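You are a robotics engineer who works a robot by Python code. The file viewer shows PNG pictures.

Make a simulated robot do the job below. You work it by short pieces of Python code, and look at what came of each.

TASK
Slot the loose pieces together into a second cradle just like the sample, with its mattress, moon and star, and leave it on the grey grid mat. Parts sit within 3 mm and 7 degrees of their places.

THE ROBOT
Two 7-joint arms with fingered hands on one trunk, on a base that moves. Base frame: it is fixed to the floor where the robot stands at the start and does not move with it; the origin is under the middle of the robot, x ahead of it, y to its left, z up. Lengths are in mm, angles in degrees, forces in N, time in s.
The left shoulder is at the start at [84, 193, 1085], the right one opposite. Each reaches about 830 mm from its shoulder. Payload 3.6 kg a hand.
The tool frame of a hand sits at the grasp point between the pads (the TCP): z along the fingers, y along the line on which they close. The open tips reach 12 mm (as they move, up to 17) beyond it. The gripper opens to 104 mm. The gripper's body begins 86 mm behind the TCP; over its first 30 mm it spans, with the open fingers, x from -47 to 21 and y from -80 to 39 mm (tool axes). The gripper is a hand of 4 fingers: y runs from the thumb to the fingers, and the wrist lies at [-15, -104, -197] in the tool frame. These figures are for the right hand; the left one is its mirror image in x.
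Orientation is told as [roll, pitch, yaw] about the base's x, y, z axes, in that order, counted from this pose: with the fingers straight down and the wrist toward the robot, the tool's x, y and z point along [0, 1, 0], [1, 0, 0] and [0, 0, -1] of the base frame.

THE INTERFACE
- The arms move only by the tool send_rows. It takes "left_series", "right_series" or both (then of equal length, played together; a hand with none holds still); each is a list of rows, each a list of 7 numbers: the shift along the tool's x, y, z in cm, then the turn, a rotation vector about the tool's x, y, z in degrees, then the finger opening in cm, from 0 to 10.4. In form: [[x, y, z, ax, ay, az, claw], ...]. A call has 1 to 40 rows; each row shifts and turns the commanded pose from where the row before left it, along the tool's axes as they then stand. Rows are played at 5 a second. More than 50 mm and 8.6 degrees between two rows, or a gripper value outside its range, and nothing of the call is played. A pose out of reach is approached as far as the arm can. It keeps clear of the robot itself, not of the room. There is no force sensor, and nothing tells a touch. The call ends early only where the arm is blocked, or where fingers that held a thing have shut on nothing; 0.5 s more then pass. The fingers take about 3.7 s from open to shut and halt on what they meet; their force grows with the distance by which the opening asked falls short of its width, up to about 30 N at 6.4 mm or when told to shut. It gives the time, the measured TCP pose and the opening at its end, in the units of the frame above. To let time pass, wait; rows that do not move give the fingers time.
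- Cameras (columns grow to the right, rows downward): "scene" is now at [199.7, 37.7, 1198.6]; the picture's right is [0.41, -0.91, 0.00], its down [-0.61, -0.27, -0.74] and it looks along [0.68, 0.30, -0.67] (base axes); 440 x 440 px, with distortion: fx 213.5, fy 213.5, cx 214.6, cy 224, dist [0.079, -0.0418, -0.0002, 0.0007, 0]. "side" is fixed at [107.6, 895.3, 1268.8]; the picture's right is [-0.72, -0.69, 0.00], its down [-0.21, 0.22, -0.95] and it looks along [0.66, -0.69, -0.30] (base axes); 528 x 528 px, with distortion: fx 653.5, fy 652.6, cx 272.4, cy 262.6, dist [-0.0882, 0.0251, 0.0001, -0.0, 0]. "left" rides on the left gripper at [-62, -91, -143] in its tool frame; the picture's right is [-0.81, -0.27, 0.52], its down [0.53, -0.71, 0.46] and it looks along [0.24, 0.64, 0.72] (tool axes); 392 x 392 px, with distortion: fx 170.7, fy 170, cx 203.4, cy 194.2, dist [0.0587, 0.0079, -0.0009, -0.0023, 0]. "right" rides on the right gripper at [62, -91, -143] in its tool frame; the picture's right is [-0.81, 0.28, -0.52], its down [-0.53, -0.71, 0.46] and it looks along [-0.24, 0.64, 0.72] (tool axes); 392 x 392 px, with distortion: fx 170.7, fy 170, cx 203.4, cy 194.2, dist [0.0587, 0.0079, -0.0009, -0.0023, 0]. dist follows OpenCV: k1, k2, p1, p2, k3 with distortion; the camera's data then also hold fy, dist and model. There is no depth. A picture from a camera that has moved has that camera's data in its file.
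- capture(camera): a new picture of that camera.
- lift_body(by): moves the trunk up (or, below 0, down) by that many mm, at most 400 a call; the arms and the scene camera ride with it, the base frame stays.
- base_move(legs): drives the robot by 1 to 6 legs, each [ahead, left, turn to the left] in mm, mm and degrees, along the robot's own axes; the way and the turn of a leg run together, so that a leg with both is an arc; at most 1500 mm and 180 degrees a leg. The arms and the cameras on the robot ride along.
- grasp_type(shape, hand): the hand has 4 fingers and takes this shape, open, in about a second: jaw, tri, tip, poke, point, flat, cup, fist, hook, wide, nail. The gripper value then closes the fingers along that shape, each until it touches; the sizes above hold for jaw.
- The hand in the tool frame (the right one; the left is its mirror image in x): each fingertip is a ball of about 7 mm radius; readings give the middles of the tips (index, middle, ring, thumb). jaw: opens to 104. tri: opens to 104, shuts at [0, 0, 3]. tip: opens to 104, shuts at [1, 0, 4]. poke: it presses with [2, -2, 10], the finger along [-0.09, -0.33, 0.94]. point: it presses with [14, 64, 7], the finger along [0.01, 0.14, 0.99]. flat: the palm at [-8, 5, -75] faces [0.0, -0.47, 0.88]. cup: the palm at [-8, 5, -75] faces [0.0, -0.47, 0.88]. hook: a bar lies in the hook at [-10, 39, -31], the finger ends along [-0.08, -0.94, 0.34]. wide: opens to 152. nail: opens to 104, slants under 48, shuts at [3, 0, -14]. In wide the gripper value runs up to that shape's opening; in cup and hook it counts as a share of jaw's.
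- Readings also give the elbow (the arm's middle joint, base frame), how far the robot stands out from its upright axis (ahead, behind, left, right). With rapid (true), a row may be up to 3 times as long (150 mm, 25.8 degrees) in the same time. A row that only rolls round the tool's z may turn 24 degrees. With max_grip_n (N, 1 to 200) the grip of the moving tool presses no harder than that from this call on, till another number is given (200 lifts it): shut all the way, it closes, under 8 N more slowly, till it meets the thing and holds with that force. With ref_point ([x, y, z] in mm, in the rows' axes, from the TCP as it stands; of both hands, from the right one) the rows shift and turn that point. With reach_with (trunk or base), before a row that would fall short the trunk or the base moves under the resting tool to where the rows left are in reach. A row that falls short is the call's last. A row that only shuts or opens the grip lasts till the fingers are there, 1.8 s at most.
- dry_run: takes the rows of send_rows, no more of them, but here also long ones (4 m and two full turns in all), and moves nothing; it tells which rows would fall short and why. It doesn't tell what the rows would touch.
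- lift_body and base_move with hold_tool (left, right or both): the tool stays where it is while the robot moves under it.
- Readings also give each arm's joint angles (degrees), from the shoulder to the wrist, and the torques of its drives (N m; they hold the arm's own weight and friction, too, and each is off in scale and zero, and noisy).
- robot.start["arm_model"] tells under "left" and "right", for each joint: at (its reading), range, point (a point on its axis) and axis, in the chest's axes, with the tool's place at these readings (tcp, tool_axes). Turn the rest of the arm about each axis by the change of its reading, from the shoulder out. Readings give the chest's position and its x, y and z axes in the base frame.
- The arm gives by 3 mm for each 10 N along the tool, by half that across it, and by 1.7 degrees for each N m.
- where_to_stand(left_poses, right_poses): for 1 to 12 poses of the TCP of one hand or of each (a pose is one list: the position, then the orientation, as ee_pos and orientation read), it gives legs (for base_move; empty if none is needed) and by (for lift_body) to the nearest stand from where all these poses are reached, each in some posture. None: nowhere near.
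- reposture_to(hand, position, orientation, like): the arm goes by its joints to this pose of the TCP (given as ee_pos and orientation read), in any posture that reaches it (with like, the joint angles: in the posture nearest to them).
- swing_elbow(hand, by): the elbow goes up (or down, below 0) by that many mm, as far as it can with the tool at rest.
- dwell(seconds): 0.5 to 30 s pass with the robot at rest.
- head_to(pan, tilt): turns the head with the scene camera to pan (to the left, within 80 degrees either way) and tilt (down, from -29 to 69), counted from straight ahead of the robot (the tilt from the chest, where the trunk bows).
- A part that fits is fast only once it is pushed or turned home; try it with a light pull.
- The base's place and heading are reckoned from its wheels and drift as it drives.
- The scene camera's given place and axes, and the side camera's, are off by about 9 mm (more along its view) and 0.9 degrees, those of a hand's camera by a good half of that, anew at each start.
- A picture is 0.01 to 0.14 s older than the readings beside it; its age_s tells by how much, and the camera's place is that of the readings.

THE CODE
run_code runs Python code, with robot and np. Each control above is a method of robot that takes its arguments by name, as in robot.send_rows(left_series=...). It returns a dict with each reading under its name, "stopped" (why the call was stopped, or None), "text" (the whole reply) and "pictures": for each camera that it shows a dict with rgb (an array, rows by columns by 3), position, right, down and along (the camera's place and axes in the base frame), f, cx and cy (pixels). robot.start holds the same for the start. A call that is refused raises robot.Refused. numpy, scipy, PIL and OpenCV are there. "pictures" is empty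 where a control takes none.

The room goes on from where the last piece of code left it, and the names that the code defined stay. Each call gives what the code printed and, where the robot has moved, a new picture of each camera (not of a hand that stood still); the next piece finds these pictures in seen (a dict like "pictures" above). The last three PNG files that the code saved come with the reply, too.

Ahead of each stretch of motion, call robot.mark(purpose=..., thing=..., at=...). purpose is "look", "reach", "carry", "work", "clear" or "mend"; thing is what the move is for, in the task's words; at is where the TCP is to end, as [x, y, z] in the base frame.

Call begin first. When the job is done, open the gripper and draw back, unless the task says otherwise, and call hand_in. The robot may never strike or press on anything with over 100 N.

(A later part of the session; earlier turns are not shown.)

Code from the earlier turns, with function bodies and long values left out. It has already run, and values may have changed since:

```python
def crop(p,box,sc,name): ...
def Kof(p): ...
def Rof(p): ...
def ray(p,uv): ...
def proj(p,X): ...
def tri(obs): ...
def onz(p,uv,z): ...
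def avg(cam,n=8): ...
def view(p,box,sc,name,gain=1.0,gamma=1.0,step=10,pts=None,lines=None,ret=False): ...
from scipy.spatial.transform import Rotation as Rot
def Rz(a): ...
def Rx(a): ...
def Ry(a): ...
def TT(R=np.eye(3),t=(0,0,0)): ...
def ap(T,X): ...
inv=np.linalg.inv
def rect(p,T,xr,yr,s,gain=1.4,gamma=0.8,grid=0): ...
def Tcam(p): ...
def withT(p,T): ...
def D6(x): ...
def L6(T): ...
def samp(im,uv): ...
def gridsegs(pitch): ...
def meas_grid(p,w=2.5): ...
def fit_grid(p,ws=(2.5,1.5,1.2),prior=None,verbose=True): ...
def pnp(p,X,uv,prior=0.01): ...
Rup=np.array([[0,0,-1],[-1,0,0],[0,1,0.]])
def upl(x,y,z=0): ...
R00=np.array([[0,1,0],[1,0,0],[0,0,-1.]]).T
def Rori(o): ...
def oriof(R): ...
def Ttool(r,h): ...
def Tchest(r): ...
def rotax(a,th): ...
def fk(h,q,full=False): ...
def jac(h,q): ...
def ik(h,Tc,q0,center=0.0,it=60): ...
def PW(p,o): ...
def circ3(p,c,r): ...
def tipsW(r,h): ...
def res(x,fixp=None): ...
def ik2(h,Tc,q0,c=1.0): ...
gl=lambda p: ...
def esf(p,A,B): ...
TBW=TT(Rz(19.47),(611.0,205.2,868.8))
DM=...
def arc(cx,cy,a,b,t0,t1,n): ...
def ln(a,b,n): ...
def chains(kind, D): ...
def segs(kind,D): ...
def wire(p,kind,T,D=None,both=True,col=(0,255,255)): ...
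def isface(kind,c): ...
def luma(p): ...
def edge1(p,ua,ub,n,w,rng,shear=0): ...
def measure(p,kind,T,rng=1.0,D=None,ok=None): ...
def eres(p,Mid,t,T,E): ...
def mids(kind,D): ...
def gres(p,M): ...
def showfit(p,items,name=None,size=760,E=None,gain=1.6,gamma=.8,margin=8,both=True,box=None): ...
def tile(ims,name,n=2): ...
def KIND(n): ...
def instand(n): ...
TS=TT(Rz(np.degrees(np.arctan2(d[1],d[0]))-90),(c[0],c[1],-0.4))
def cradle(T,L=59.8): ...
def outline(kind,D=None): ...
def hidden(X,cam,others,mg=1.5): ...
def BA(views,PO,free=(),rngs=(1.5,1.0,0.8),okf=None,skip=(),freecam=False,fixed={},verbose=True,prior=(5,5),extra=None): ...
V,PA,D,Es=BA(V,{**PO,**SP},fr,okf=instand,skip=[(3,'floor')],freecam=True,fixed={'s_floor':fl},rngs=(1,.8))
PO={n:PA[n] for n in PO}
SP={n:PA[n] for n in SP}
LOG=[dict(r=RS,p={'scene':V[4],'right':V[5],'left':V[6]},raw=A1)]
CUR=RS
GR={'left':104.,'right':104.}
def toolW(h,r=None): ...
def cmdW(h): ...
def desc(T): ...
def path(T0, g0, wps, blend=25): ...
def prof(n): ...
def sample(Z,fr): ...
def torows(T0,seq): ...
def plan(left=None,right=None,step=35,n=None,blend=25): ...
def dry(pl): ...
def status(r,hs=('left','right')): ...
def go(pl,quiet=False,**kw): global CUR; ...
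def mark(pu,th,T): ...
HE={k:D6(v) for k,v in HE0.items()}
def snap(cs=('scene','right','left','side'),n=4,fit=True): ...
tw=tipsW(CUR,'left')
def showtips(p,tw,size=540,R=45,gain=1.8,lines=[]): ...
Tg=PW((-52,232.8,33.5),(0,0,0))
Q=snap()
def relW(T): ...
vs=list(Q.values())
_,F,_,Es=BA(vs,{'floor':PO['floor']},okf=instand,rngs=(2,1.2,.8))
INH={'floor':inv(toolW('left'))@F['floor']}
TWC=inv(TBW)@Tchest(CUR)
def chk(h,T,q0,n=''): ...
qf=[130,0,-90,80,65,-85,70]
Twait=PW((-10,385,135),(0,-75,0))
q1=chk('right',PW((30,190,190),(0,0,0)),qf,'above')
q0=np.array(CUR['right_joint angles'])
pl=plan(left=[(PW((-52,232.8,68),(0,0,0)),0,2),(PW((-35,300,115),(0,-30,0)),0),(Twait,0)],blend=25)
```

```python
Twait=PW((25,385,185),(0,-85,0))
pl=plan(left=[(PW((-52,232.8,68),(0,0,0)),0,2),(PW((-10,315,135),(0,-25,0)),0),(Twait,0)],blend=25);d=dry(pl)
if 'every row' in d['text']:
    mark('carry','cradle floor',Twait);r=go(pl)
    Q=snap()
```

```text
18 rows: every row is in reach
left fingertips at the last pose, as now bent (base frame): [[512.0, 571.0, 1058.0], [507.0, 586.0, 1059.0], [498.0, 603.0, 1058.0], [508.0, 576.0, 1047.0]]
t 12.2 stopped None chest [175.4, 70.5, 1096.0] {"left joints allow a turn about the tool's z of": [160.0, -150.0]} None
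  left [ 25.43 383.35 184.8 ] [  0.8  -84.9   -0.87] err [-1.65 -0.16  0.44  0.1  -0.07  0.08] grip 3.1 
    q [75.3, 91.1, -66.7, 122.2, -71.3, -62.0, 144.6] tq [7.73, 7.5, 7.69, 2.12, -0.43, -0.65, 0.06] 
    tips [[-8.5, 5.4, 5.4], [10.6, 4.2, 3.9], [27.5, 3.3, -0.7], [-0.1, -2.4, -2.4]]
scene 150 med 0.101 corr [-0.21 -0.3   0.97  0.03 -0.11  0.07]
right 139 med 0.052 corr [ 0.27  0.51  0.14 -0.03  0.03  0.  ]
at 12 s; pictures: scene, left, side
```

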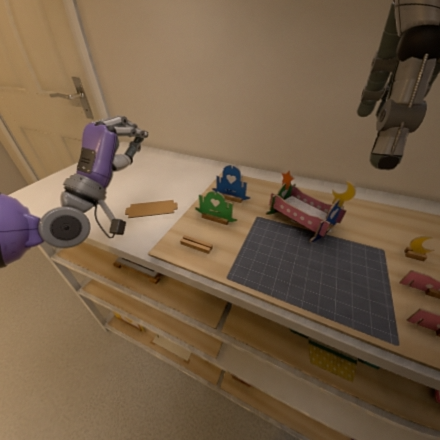

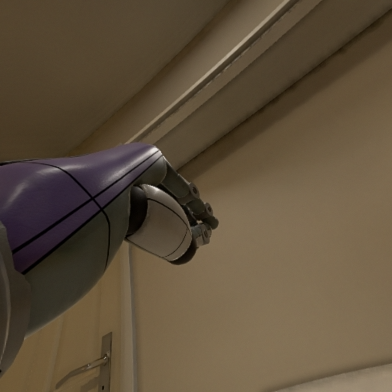

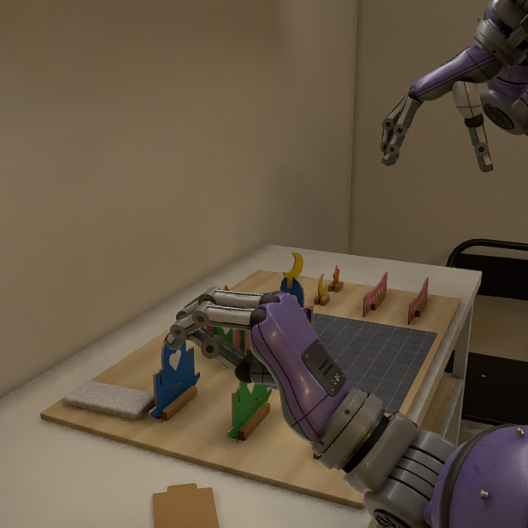

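```python
print(CUR['text'])
P2=LOG[-2]['p'];tw2=tipsW(LOG[-2]['r'],'left')
tile([view(P2['side'],(290,360,370,440),9,'',2.5,.7,ret=True),view(P2['side'],(290,360,370,440),9,'',2.5,.7,ret=True,lines=[circ3(P2['side'],t,7) for t in tw2]),view(Q['side'],(160,280,240,360),9,'',2.2,.7,ret=True),view(Q['left'],(150,180,230,260),9,'',2.5,.7,ret=True)],'a.png')
tile([view(Q['side'],(145,448,225,528),9,'',1.4,.8,ret=True),view(Q['scene'],(112,170,192,250),9,'',1.1,.8,ret=True),view(Q['right'],(0,90,80,170),9,'',1.2,.8,ret=True),view(Q['scene'],(90,105,170,185),9,'',1.6,.8,ret=True)],'b.png')
```

```text
time: 12.2
left_ee_pos: [507.2, 575.1, 1053.6]
left_orientation: [0.8, -84.9, 18.6]
left_grip_width: 3.1
left_shape: jaw
left_fingertips: [[-8.5, 5.4, 5.4], [10.6, 4.2, 3.9], [27.5, 3.3, -0.7], [-0.1, -2.4, -2.4]]
left_joint angles: [75.3, 91.1, -66.7, 122.2, -71.3, -62.0, 144.6]
left_joint torques: [7.73, 7.5, 7.69, 2.12, -0.43, -0.65, 0.06]
left_elbow: [42.4, 560.6, 1076.2]
right_ee_pos: [510.0, 181.0, 1156.7]
right_orientation: [0.0, 0.0, 19.7]
right_grip_width: 103.6
right_shape: jaw
right_fingertips: [[6.2, 57.9, 2.7], [-11.7, 59.4, 4.4], [-27.7, 58.5, -0.1], [-0.1, -59.1, 2.0]]
right_joint angles: [149.2, 21.1, -62.7, 109.8, -92.6, 115.2, -94.5]
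right_joint torques: [13.1, 0.9, 6.34, -3.4, -0.75, -0.14, 0.1]
right_elbow: [533.5, -100.7, 1226.5]
left joints allow a turn about the tool's z of: [160.0, -150.0]
trunk travel left (down, up): [-315.0, 221.0]
robot x, y, heading: [114.2, 43.7, 19.8]
stands out: [564.0, 281.0, 569.0, 348.0]
chest position: [175.4, 70.5, 1096.0]
chest axes: [[0.7853, 0.2809, -0.5517], [-0.3368, 0.9416, 0.0], [0.5195, 0.1858, 0.834]]
head pan, tilt: [23.9, 42.2]
at 12 s; pictures: a.png, b.png
```

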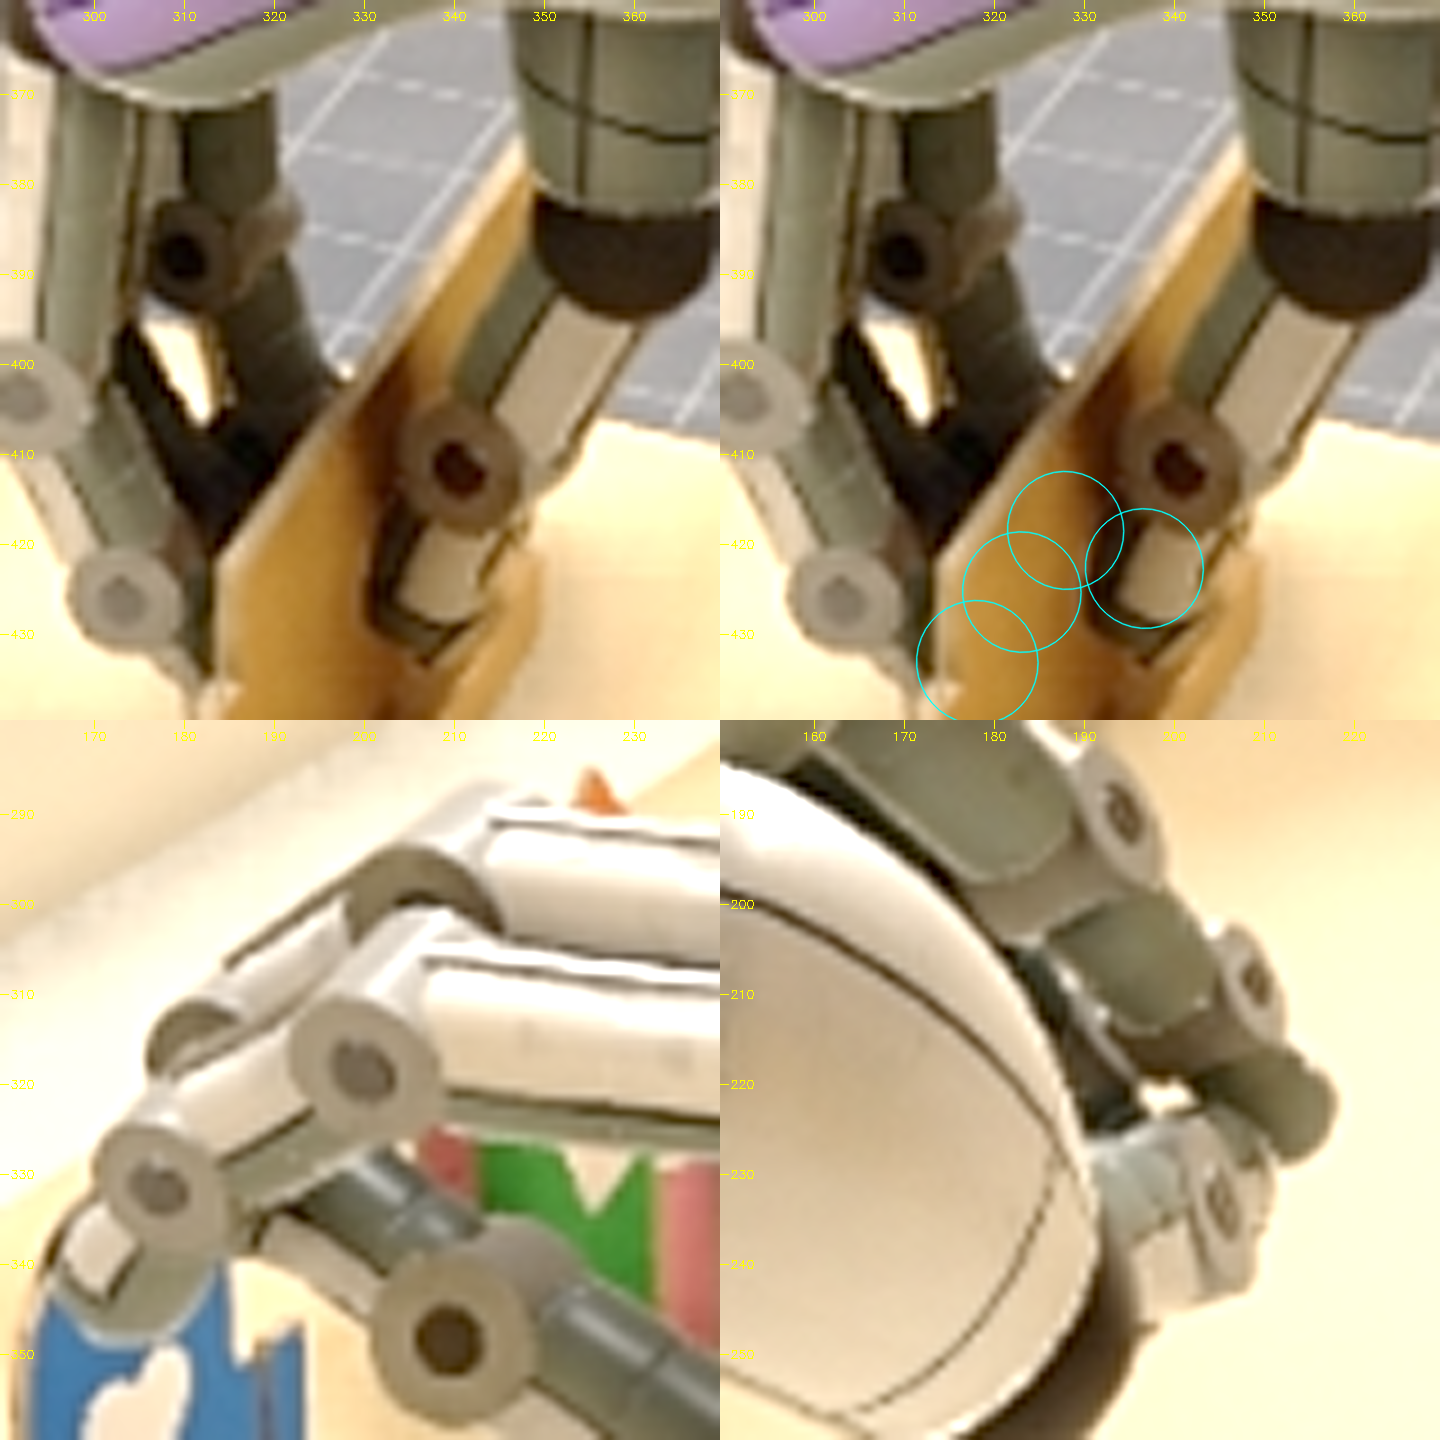

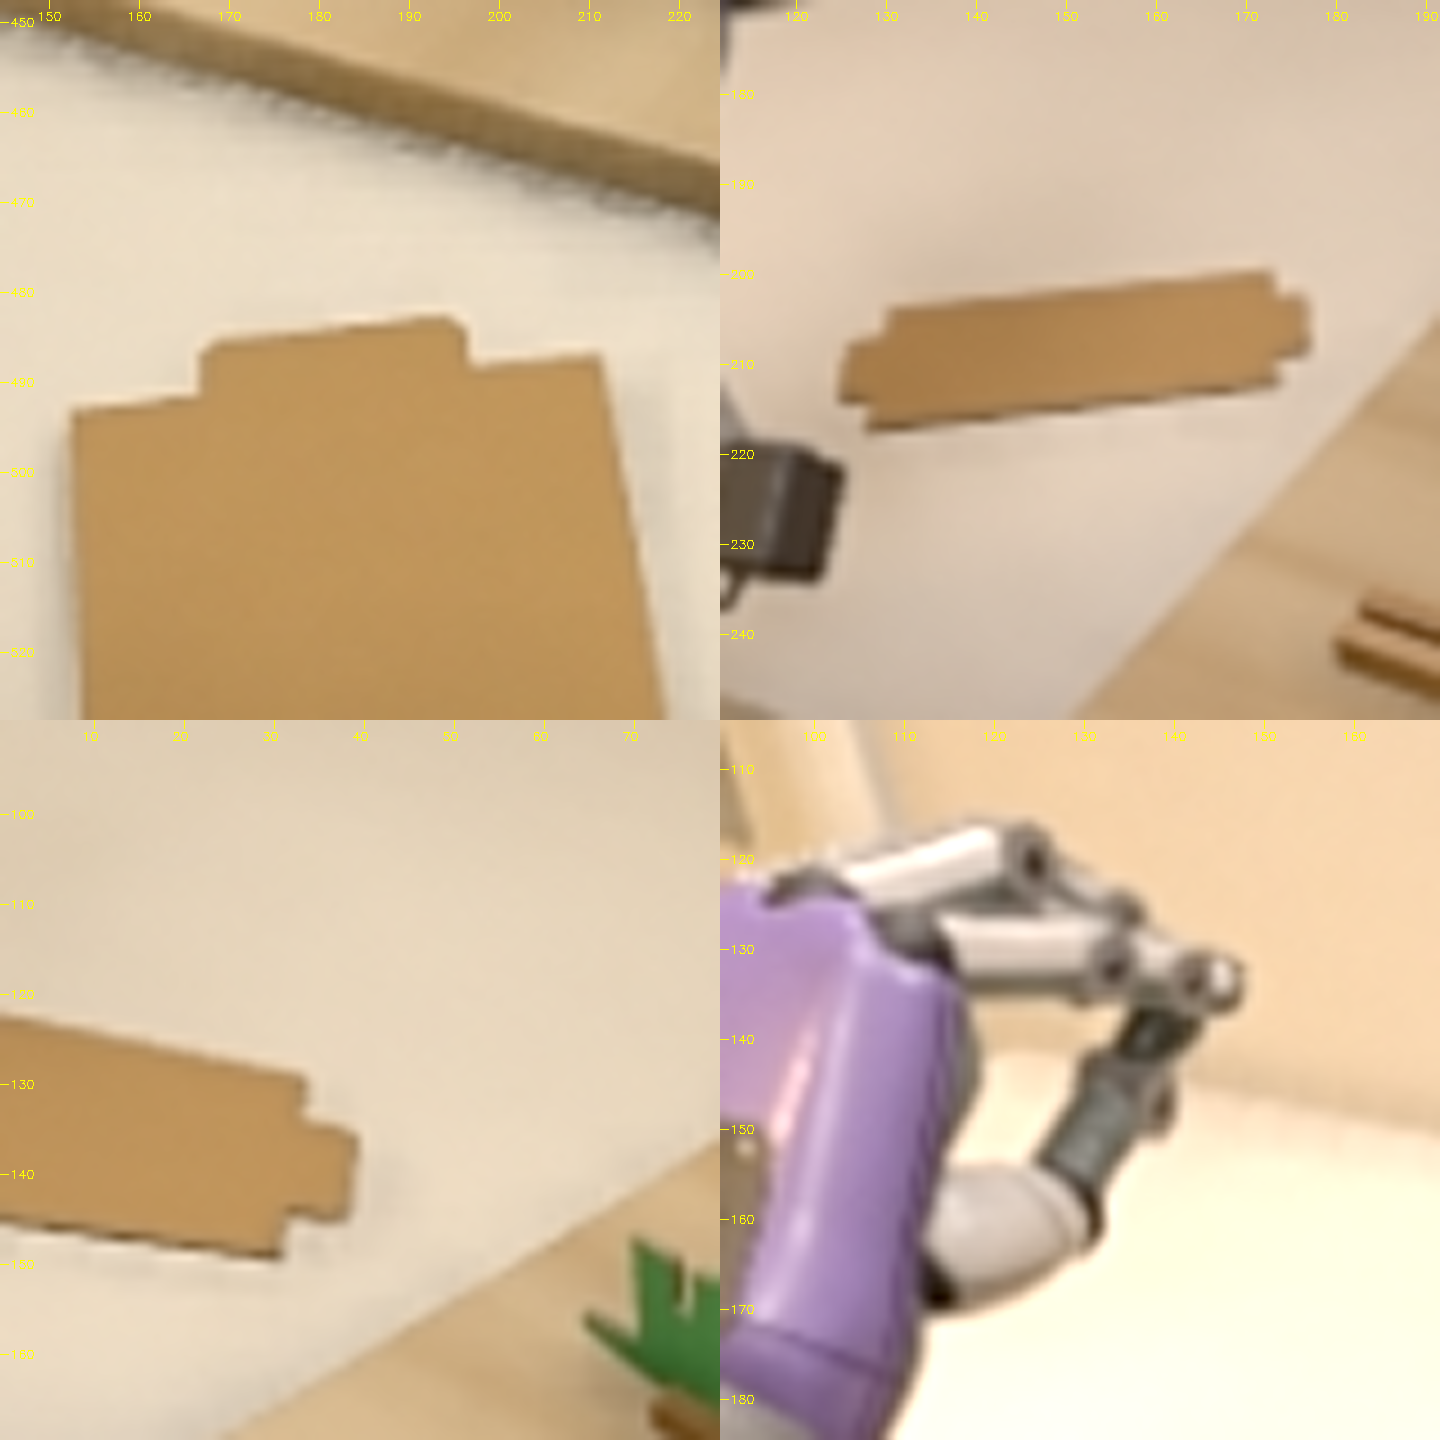

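```python
c4=onz(Q['scene'],[(130,203.8),(173,199.5),(174,212),(127.7,217)],-3.5);print(c4)
c=c4.mean(0);d=c4[1]+c4[2]-c4[0]-c4[3];az=np.degrees(np.arctan2(d[1],d[0]));print(c,az)
vs=[Q['scene'],Q['right'],Q['side']]
_isf=isface
def isface(kind,c):
    r,g,b=c/(c.sum()+1e-6)
    if kind=='floor': return r>0.46 and b<0.21 and g>0.25
    return _isf(kind,c)
_,F,D,Es=BA(vs,{'floor':TT(Rz(az),(c[0],c[1],-5))},rngs=(3,2,1,.8),prior=(5,.3),free=['fw','tw','tl','fl']);print(L6(F['floor']))
tile([showfit(p,[('floor',F['floor'])],E=Es.get((j,'floor')),size=520,gain=1.2) for j,p in enumerate(vs)],'a.png',3)
Tt=TT(Rz(-90),(0,0,-6.5))
tile([rect(p,Tt,(-520,-120),(-200,0),2,1.3,grid=20) for p in (V[0],V[1],V[4],V[6],V[2],LOG[1]['p']['left'])],'b.png',2)
view(V[6],(100,230,392,392),5,'c.png',1.6,.8)
```

```text
[[ 13.32 464.65  -3.5 ]
 [ 79.57 370.13  -3.5 ]
 [ 32.4  336.42  -3.5 ]
 [-33.55 431.06  -3.5 ]]
[ 22.93 400.56  -3.5 ] -55.05377623396662
n 78 med 0.67
floor [ 26.42 403.74  -8.09] sd [0.14 0.07 0.11 0.16 0.12 0.11] [(35, 0.8), (13, 0.8), (20, 0.4)]
{'fw': (29.5, 0.04), 'tw': (14.77, 0.18), 'tl': (9.78, 0.14), 'fl': (58.19, 0.15)}
[ 26.42 403.74  -8.09  -0.29   0.41 -54.96]
at 12 s; pictures: a.png, b.png, c.png
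```

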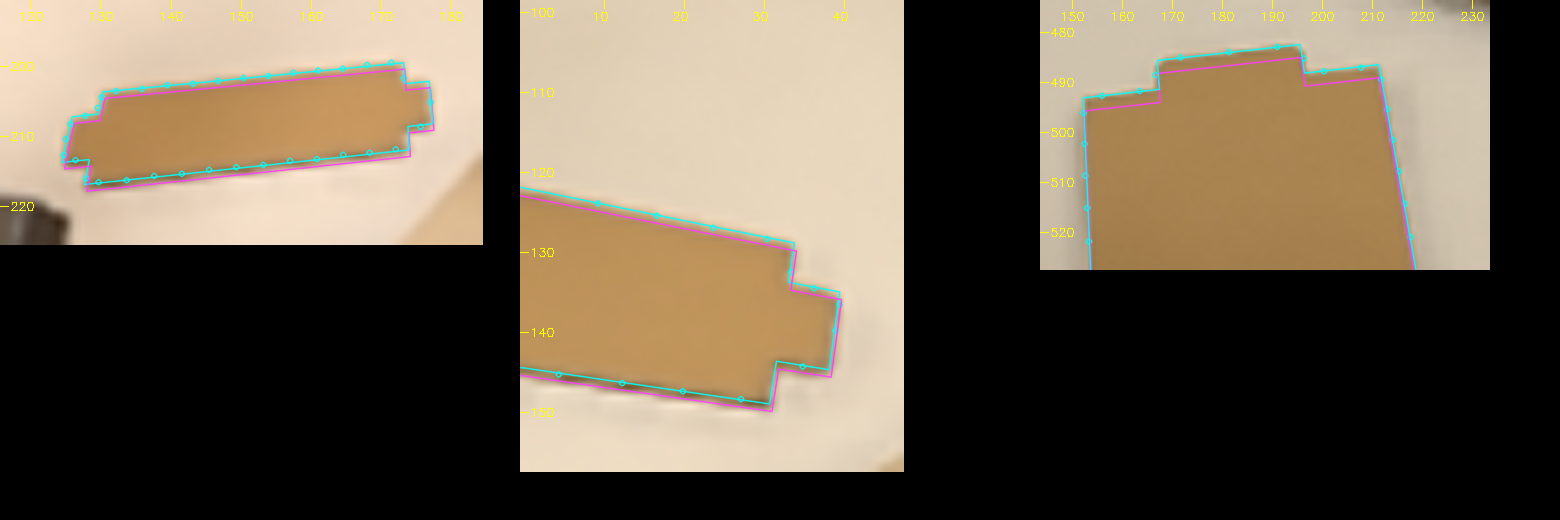

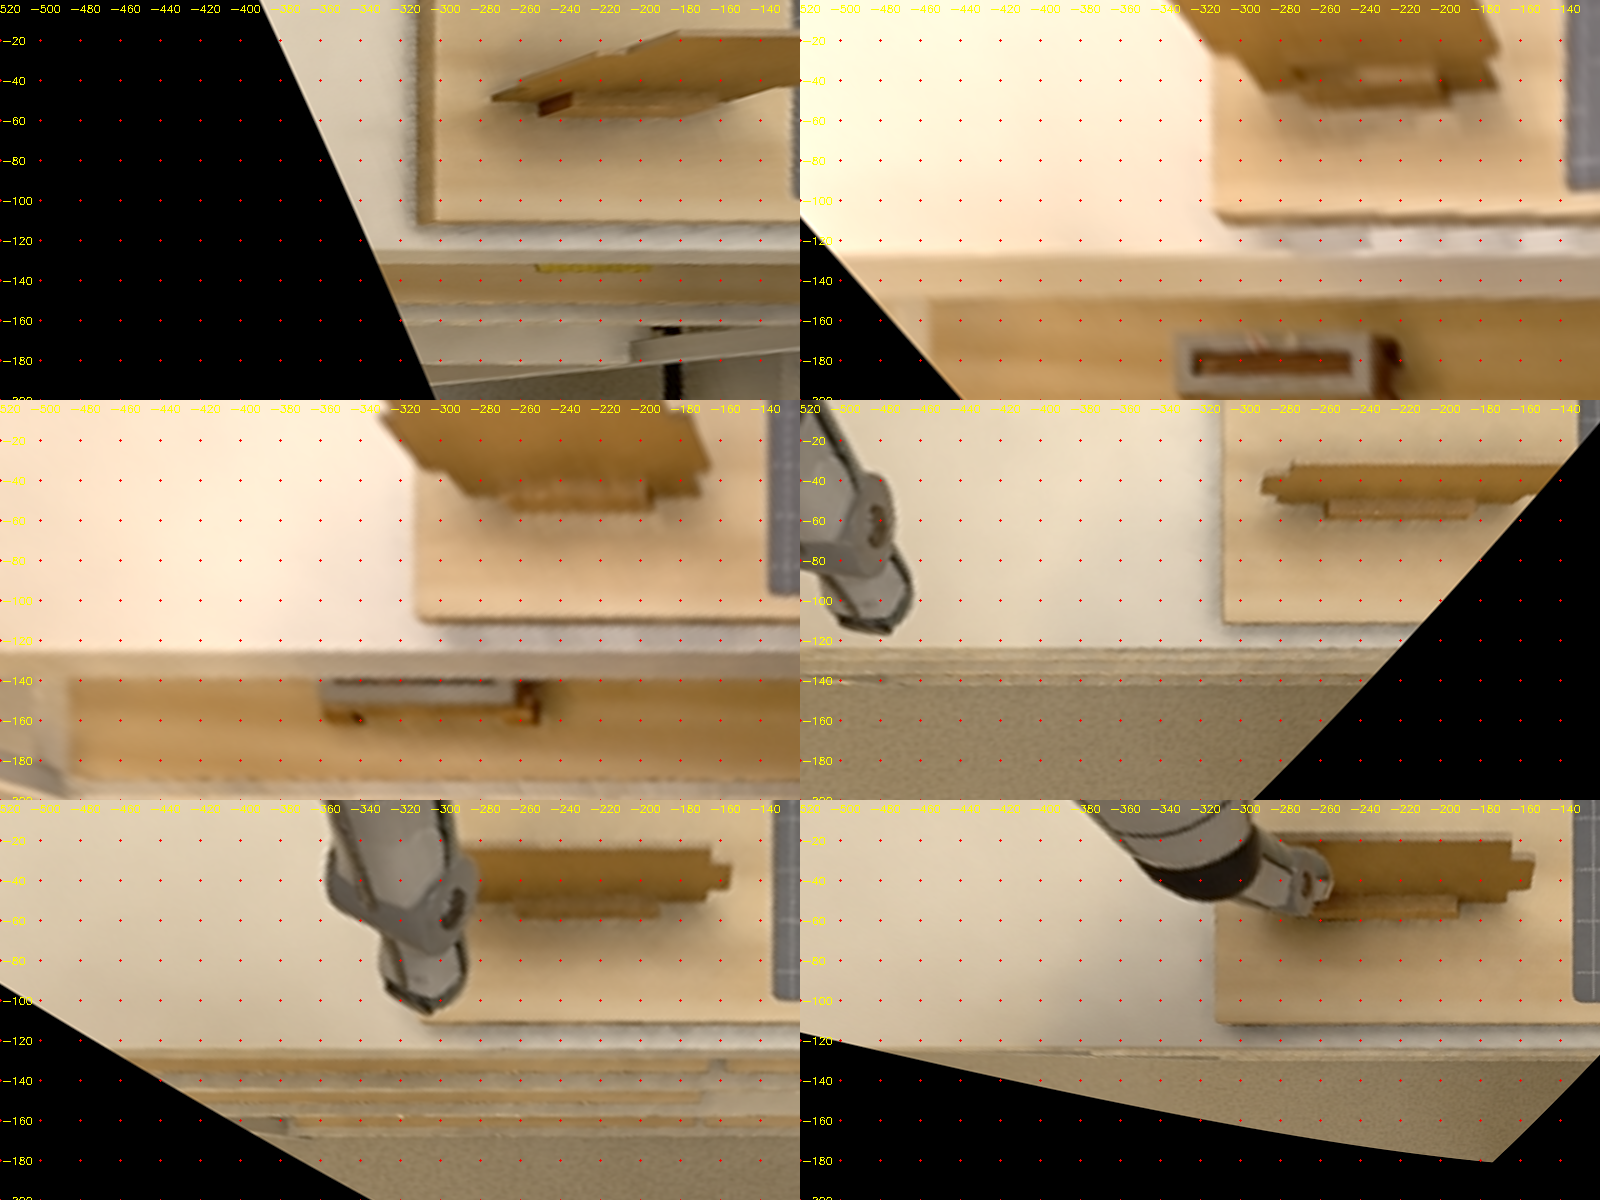

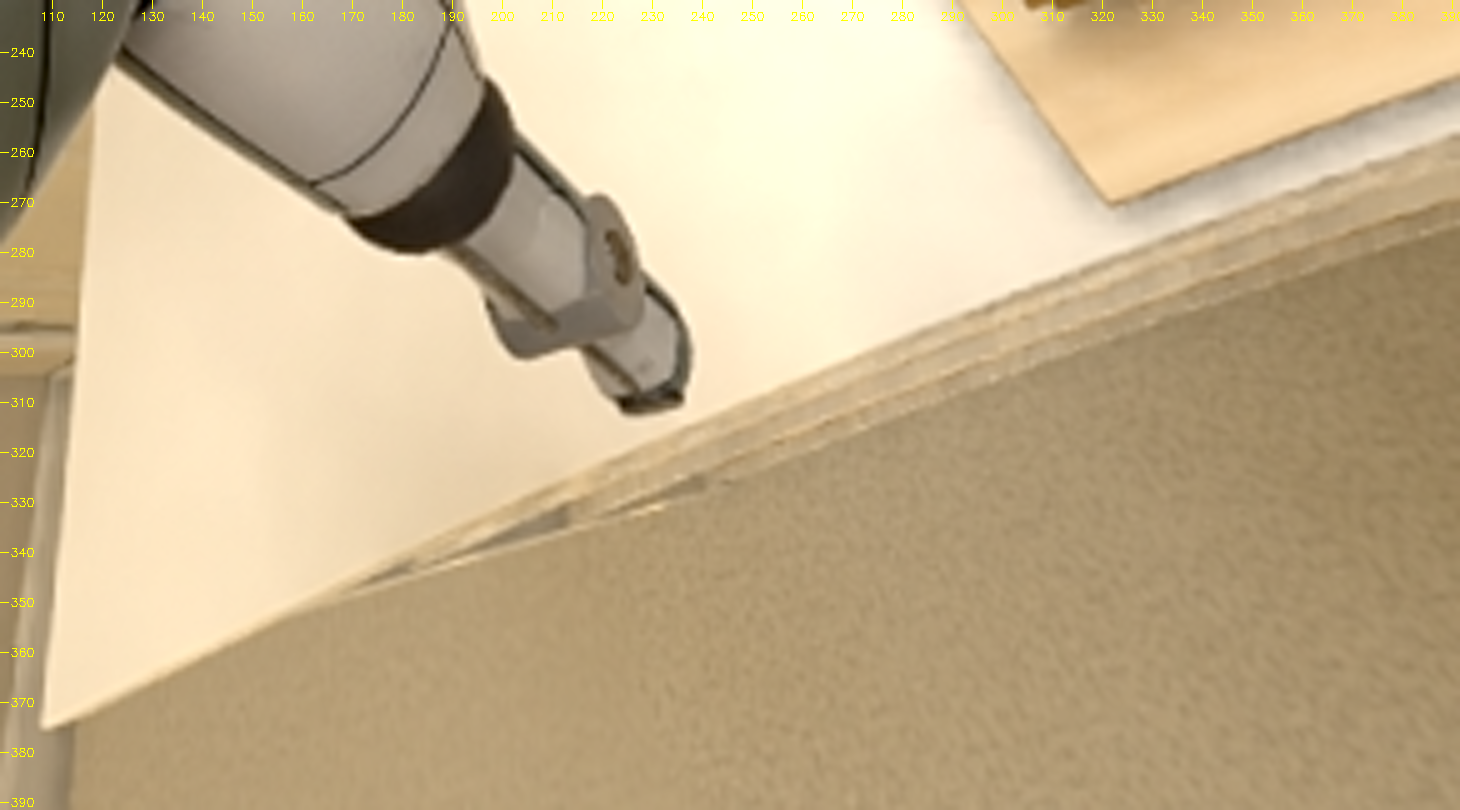

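```python
FL=F['floor'];DM.update(fw=29.45,tw=14.6,tl=9.7,fl=58.2)
PO.pop('floor')
def handsph(h,g):
    L=[]
    def cap(a,b,r0,r1,n=5):
        for s in np.linspace(0,1,n): L.append(np.r_[np.array(a)*(1-s)+np.array(b)*s,r0+(r1-r0)*s])
    for x0,x1,x2,z in((6,10,13,4),(-11,-11,-11,4),(-28,-32,-36,0)):
        cap((x0,g/2+7,z),(x1,28+g*.32,-34),7,9,7);cap((x1,28+g*.32,-34),(x2,24,-78),9,11)
    cap((0,-g/2-8,3),(0,-33-g*.22,-42),7.5,12,7);cap((0,-33-g*.22,-42),(0,-48,-85),12,16)
    for x in(-28,5): cap((x,18,-88),(x,-55,-112),19,24)
    cap((-15,-55,-130),(-15,-104,-197),36,52);L.append(np.array([66,-98,-152,24.]))
    L=np.array(L)
    if h=='left': L[:,0]*=-1
    return L
def cloud(kind,T):
    o=outline(kind);o=np.vstack([o,o[:1]]);P=np.vstack([np.linspace(a,b,int(np.linalg.norm(b-a)/4)+2) for a,b in zip(o,o[1:])]);return ap(T,np.c_[P,0*P[:,0]])
def env():
    E={n:cloud(KIND(n),T) for n,T in {**PO,**SP}.items() if KIND(n) not in('moon','star')}
    E['s_moon']=ap(TS,[(0,60+20*np.cos(a),117+20*np.sin(a)) for a in np.arange(0,6.3,.3)]);E['s_star']=ap(TS,[(0,-60+20*np.cos(a),93+20*np.sin(a)) for a in np.arange(0,6.3,.3)])
    return E
def clear(pl,lim=25,extra={}):
    E={**env(),**extra};best={};n=len(list(pl.values())[0])
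    for i in range(n):
        Sx={}
        for h in('left','right'):
            T,g=pl[h][i] if h in pl else (cmdW(h),GR[h]);s=handsph(h,g);Sx[h]=(ap(T,s[:,:3]),s[:,3])
        ds={}
        for h in pl:
            c,rad=Sx[h]
            for k,P in E.items(): ds[h,k]=(np.linalg.norm(c[:,None]-P[None],axis=2)-rad[:,None]).min()
            zt=np.where((np.abs(c[:,1])<312)&(c[:,0]>-113),0,-9.6)
            ds[h,'table']=(np.hypot(np.maximum(c[:,2]-zt,0),np.maximum(-124-c[:,0],0))-rad).min()
        ds['left','right']=(np.linalg.norm(Sx['left'][0][:,None]-Sx['right'][0][None],axis=2)-Sx['left'][1][:,None]-Sx['right'][1][None]).min()
        for k,v in ds.items():
            if v<best.get(k,(lim,))[0]: best[k]=(round(float(v),1),i)
    print('clearance',best)
def flat(x,y,az,z): return TT(Rz(az),(x,y,z))
Ta=flat(26.4,403.7,-55,16)@PW((0,-3,0),(0,0,0))
pl=plan(left=[(TT(t=(0,0,45))@Ta,68),(Ta,68)],blend=40);clear(pl);d=dry(pl)
q=chk('left',Ta,CUR['left_joint angles']);q=chk('left',PW((-106,400,4),(0,0,-15)),q)
for yw in(-15,-30,-55): chk('left',TT(Rz(yw)@Rori((0,-90,0)),(-140,410,-8)),q,yw)
```

```text
clearance {('left', 'table'): (14.6, 18)}
19 rows: left hand would fall short: row 7, 8, 9, 10, 11, 12, 13, 14, 15, 16, 18 (row 7: joint 7 at its end (1 is at the shoulder); short by 4.0 mm and 4.0 degrees; another posture of the arm reaches the last pose; with reach_with the robot looks for a place from which the rows are in reach)
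left fingertips at the last pose, as now bent (base frame): [[500.0, 582.0, 879.0], [510.0, 598.0, 881.0], [519.0, 612.0, 885.0], [499.0, 592.0, 886.0]]
   left  [114.  71. -77.  78. -65.  69. 126.] err 0.0 margin 46 elbow [-313.  497.  201.] wrist [-24. 496. 213.]
   left  [ 29. 133. -33. 125. -16.   4. 130.] err 0.1 margin 14 elbow [-399.  450.  414.] wrist [-203.  442.  201.]
   left -15 [-9. 42. 16. 98. 28. 66. 22.] err 0.0 margin 46 elbow [-574.  424.   29.] wrist [-327.  476. -112.]
   left -30 [ 1. 37. 23. 88.  6. 73. 50.] err 0.0 margin 42 elbow [-546.  409.   -2.] wrist [-303.  522. -112.]
   left -55 [19. 47. 11. 67.  0. 96. 68.] err 0.0 margin 19 elbow [-466.  443.    8.] wrist [-241.  580. -112.]
at 12 s; pictures: scene, side
```

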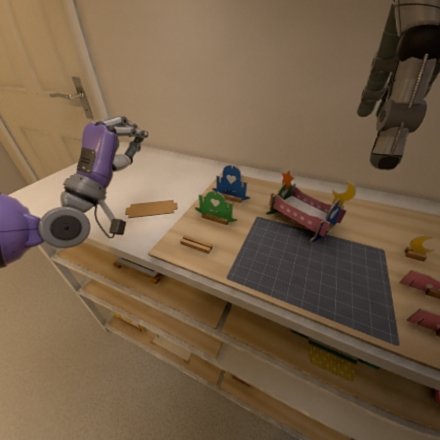

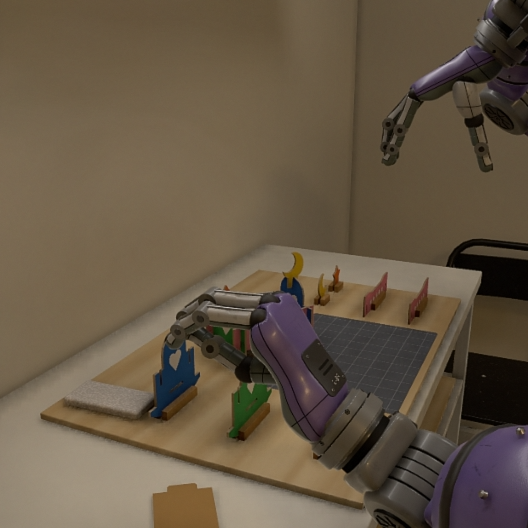

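```python
def jway(h,qa,qb,Ta,Tb,n=8):
    out=[];ea=L6(inv(TWC@fk(h,qa))@Ta);eb=L6(inv(TWC@fk(h,qb))@Tb)
    for s in np.linspace(0,1,n+1)[1:]: out.append(TWC@fk(h,np.array(qa)*(1-s)+np.array(qb)*s)@D6(ea*(1-s)+eb*s))
    return out
def ikn(h,T,q0):
    q,e,m,pts=ik(h,inv(TWC)@T,q0);print('  ',h,q.round(0),'err %.1f margin %.0f'%(e,m),'elbow',ap(TWC,pts[3]).round(0),'wrist',ap(TWC,pts[5]).round(0));return q
Tab=TT(t=(0,0,50))@Ta
qb=ikn('left',Tab,[100,70,-55,80,100,-80,-50])
ws=jway('left',CUR['left_joint angles'],qb,cmdW('left'),Tab)
for T in ws: print(desc(T))
qc=ikn('left',PW((-106,410,4),(0,0,-15)),qb)
for yw in(-15,-30): ikn('left',TT(Rz(yw)@Rori((0,-90,0)),(-140,420,-8)),[30,50,-50,100,-100,-60,130])
for mid in ((0,-45,0),(15,-45,-10),(25,-40,-25),(-10,-40,0)):
    pl=plan(left=[(PW((35,395,135),mid),40),(Tab,68),(Ta,68)],blend=80);d=dry(pl)
```

```text
left [103.  67. -52.  77. 106. -82. -48.] err 0.0 margin 33 elbow [-302.  491.  185.] wrist [-24. 496. 263.]
[ 52.13 480.01 171.94] [ 18.59 -77.4    5.18]
[ 54.67 555.98 139.19] [ 27.44 -63.03  15.54]
[ 41.99 599.38  94.29] [ 33.31 -43.49  22.04]
[ 25.14 605.45  49.44] [ 35.59 -21.21  22.68]
[ 12.76 578.48  17.15] [32.3   0.14 15.26]
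[  9.09 528.37   6.46] [21.31 14.51 -2.91]
[ 14.01 466.21  22.1 ] [  6.48  14.56 -29.35]
[ 23.94 401.98  66.  ] [  0.   0. -55.]
   left [ 83. 106. -60. 123.  89. -40.   7.] err 0.0 margin 21 elbow [-477.  518.  266.] wrist [-203.  452.  201.]
   left [  18.   83.  -51.   97. -110. -101.  172.] err 8.4 margin 0 elbow [-440.  518.  152.] wrist [-327.  485. -112.]
   left [  43.   83.  -75.   86. -117. -104.  172.] err 71.9 margin 0 elbow [-423.  517.  153.] wrist [-304.  532. -111.]
21 rows: every row is in reach
left fingertips at the last pose, as now bent (base frame): [[500.0, 582.0, 879.0], [510.0, 598.0, 881.0], [519.0, 612.0, 885.0], [499.0, 592.0, 886.0]]
21 rows: every row is in reach
left fingertips at the last pose, as now bent (base frame): [[500.0, 582.0, 879.0], [510.0, 598.0, 881.0], [519.0, 613.0, 885.0], [499.0, 593.0, 886.0]]
20 rows: every row is in reach
left fingertips at the last pose, as now bent (base frame): [[500.0, 582.0, 879.0], [510.0, 598.0, 881.0], [519.0, 612.0, 885.0], [499.0, 592.0, 886.0]]
21 rows: every row is in reach
left fingertips at the last pose, as now bent (base frame): [[500.0, 582.0, 879.0], [510.0, 598.0, 881.0], [519.0, 613.0, 885.0], [499.0, 593.0, 886.0]]
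at 12 s; pictures: scene, side
```

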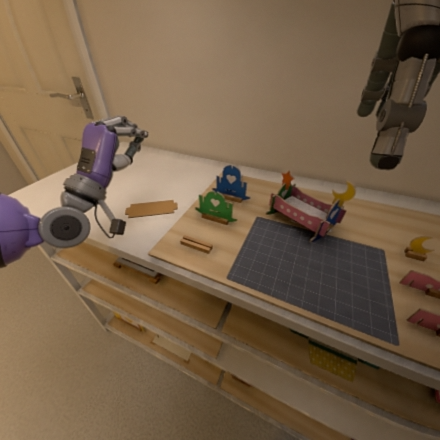

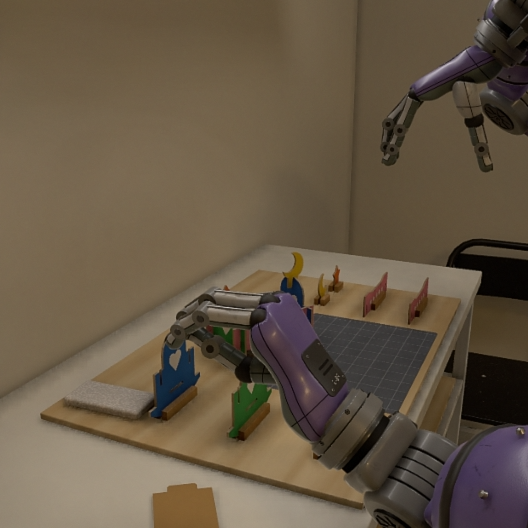

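```python
def drys(**seq):
    try:
        r=robot.dry_run(**{h+'_series':torows(cmdW(h),[(T,GR[h]) for T in s]) for h,s in seq.items()});print('   ',r['text'].split('\n')[0][:400])
    except robot.Refused as e: print('   refused',e)
def HZ(p,yw,pit=-90): return TT(Rz(yw)@Rori((0,pit,0)),p)
pre=[PW((35,395,135),(10,-45,-8)),Tab,Ta]
for yw in(0,-15,-30,-45):
    print(yw)
    drys(left=pre+[PW((-106,410,4),(0,0,yw)),PW((-106,410,30),(0,0,yw)),HZ((-170,440,40),yw,-45),HZ((-200,440,0),yw),HZ((-140,420,-8),yw),HZ((-140,420,60),yw),HZ((-60,300,170),yw),HZ((-10,80,170),-30)])
    chk('left',HZ((-140,420,-8),yw),[10,40,-20,100,-110,-80,150],yw)
# right hand, fingers beneath
def SUP(p,yw,tilt): return TT(Rz(yw)@Ry(tilt)@np.array([[0,-1,0],[0,0,-1],[1,0,0.]]).T,p)
print(np.linalg.det(SUP((0,0,0),0,0)[:3,:3]))
q0=[130,40,-90,110,-100,70,0]
for al in(0,-20,-45): chk('right',SUP((-20,-75,32),90+al,15),q0,'hold%d'%al)
chk('right',SUP((20,60,170),60,0),q0,'handover')
for yw in(-90,-110,45): chk('right',PW((-27,-43,60),(0,0,yw)),[130,30,-90,110,-100,90,-20 if yw<0 else -150],'rail%d'%yw);chk('right',PW((33,-75,130),(0,0,yw)),[130,30,-90,110,-100,90,-20 if yw<0 else -150],'moon%d'%yw)
for x in(-87,33): chk('left',TT(Rx(-15)@R00,(x,-70,50)),[120,30,-80,110,60,-80,70],'board')
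```

```text
0
    left hand would fall short: row 7 (row 7: joint 3, 6 at its end (1 is at the shoulder); short by 3.0 mm and 3.0 degrees; another posture of the arm reaches the last pose; with reach_with the robot looks for a place from which the rows are in reach)
   left 0 [  -9.   73.  -18.  105. -108.  -93.  160.] err 0.1 margin 12 elbow [-488.  506.  124.] wrist [-337.  435. -112.]
-15
    left hand would fall short: row 7, 8, 9, 10, 11 (row 7: joint 2, 3 at its end (1 is at the shoulder); short by 7.0 mm and 6.0 degrees; another posture of the arm reaches the last pose; with reach_with the robot looks for a place from which the rows are in reach)
   left -15 [  69.   84. -108.   97. -105. -107.  172.] err 0.4 margin 0 elbow [-413.  518.  162.] wrist [-327.  485. -112.]
-30
    every row is in reach
   left -30 [ -60.  104.   13.   94. -106. -115.  172.] err 33.5 margin 0 elbow [-363.  513.  182.] wrist [-317.  505. -103.]
-45
    every row is in reach
   left -45 [ -52.  107.    3.   93. -113. -115.  172.] err 69.8 margin 0 elbow [-346.  509.  195.] wrist [-304.  520.  -91.]
1.0
   right hold0 [110.  59. -78. 106. -69.  65. -50.] err 0.0 margin 38 elbow [-255. -426.  178.] wrist [ -35. -238.  184.]
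   right hold-20 [103.  64. -72. 120. -87.  57. -18.] err 0.0 margin 24 elbow [-280. -441.  168.] wrist [ -90. -223.  184.]
   right hold-45 [ 105.   63.  -76.  133. -115.   59.   28.] err 0.0 margin 11 elbow [-276. -438.  169.] wrist [-146. -180.  184.]
   right handover [ 114.   42.  -67.  118. -103.   57.   18.] err 0.0 margin 26 elbow [-188. -361.  185.] wrist [ -92. -103.  274.]
   right rail-90 [ 153.    7. -120.   91.  -70.  102.  -19.] err 0.0 margin 13 elbow [-159. -184.  357.] wrist [-42.  61. 257.]
   right moon-90 [ 158.    7. -123.   75.  -71.  106.  -37.] err 0.0 margin 9 elbow [-170. -185.  378.] wrist [ 18.  29. 327.]
   right rail-110 [ 152.    3. -124.   81.  -59.  104.   -8.] err 0.0 margin 11 elbow [-156. -168.  352.] wrist [ -5.  60. 257.]
   right moon-110 [ 156.    1. -130.   62.  -58.  110.  -28.] err 0.1 margin 5 elbow [-166. -155.  370.] wrist [ 55.  28. 327.]
   right rail45 [ 129.   49.  -89.  119. -102.   60. -150.] err 0.0 margin 22 elbow [-212. -390.  240.] wrist [ -90. -127.  257.]
   right moon45 [ 129.   46.  -76.  102.  -91.   70. -167.] err 0.1 margin 5 elbow [-201. -378.  244.] wrist [ -30. -159.  327.]
   left board [134.  18. -95. 125.  57. -83. 117.] err 0.0 margin 19 elbow [-138.  278.  268.] wrist [-191.   -5.  237.]
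   left board [126.  18. -89. 101.  56. -75.  93.] err 0.0 margin 40 elbow [-134.  278.  229.] wrist [-71.  -5. 237.]
at 12 s; pictures: scene, side
```

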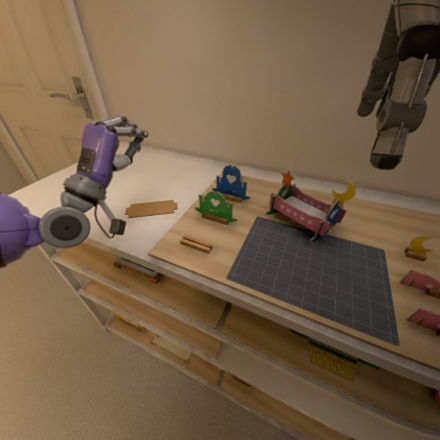

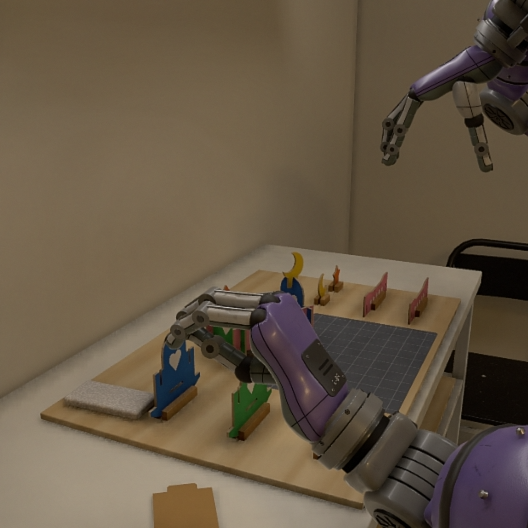

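```python
pl=plan(left=[(PW((35,395,135),(10,-45,-8)),40),(Tab,70),(Ta,70)],blend=80,step=38);clear(pl);d=dry(pl)
if 'every row' in d['text']:
    mark('mend','cradle floor',Ta);r=go(pl)
    Q=snap()
    vs=[Q[k] for k in('scene','right','side','left')]
    tw=tipsW(CUR,'left');print(tw)
    tile([showtips(p,tw,700,70,1.4,wire(p,'floor',FL)) for p in vs],'a.png')
```

```text
clearance {('left', 'table'): (14.6, 18)}
19 rows: every row is in reach
left fingertips at the last pose, as now bent (base frame): [[500.0, 582.0, 879.0], [510.0, 598.0, 881.0], [519.0, 612.0, 885.0], [498.0, 593.0, 886.0]]
t 16.4 stopped None chest [175.5, 70.5, 1096.1] {"left joints allow a turn about the tool's z of": [70.0, -50.0]} None
  left [ 26.05 400.41  15.1 ] [ -0.1    0.1  -55.17] err [ 0.83  2.49  0.9   0.1  -0.1   0.17] grip 69.6 
    q [-10.4, 134.9, 0.7, 77.4, 7.4, 49.3, 85.4] tq [14.53, 6.41, 4.46, -2.8, 0.4, 0.04, 0.04] 
    tips [[-5.9, 42.1, 3.4], [11.6, 42.0, 3.7], [28.7, 42.4, -0.1], [-0.2, -41.9, 3.1]]
scene 151 med 0.104 corr [-0.08 -0.27  1.05  0.03 -0.12  0.07]
right 139 med 0.047 corr [ 0.34  0.55  0.14 -0.02  0.03  0.01]
left 67 med 0.074 corr [ 0.43  0.43 -0.94  0.02  0.04  0.11]
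[[ 45.25 362.49  11.64]
 [ 59.55 372.56  11.31]
 [ 73.83 382.    15.08]
 [  1.95 434.69  12.07]]
at 16 s; pictures: scene, left, side, a.png
```

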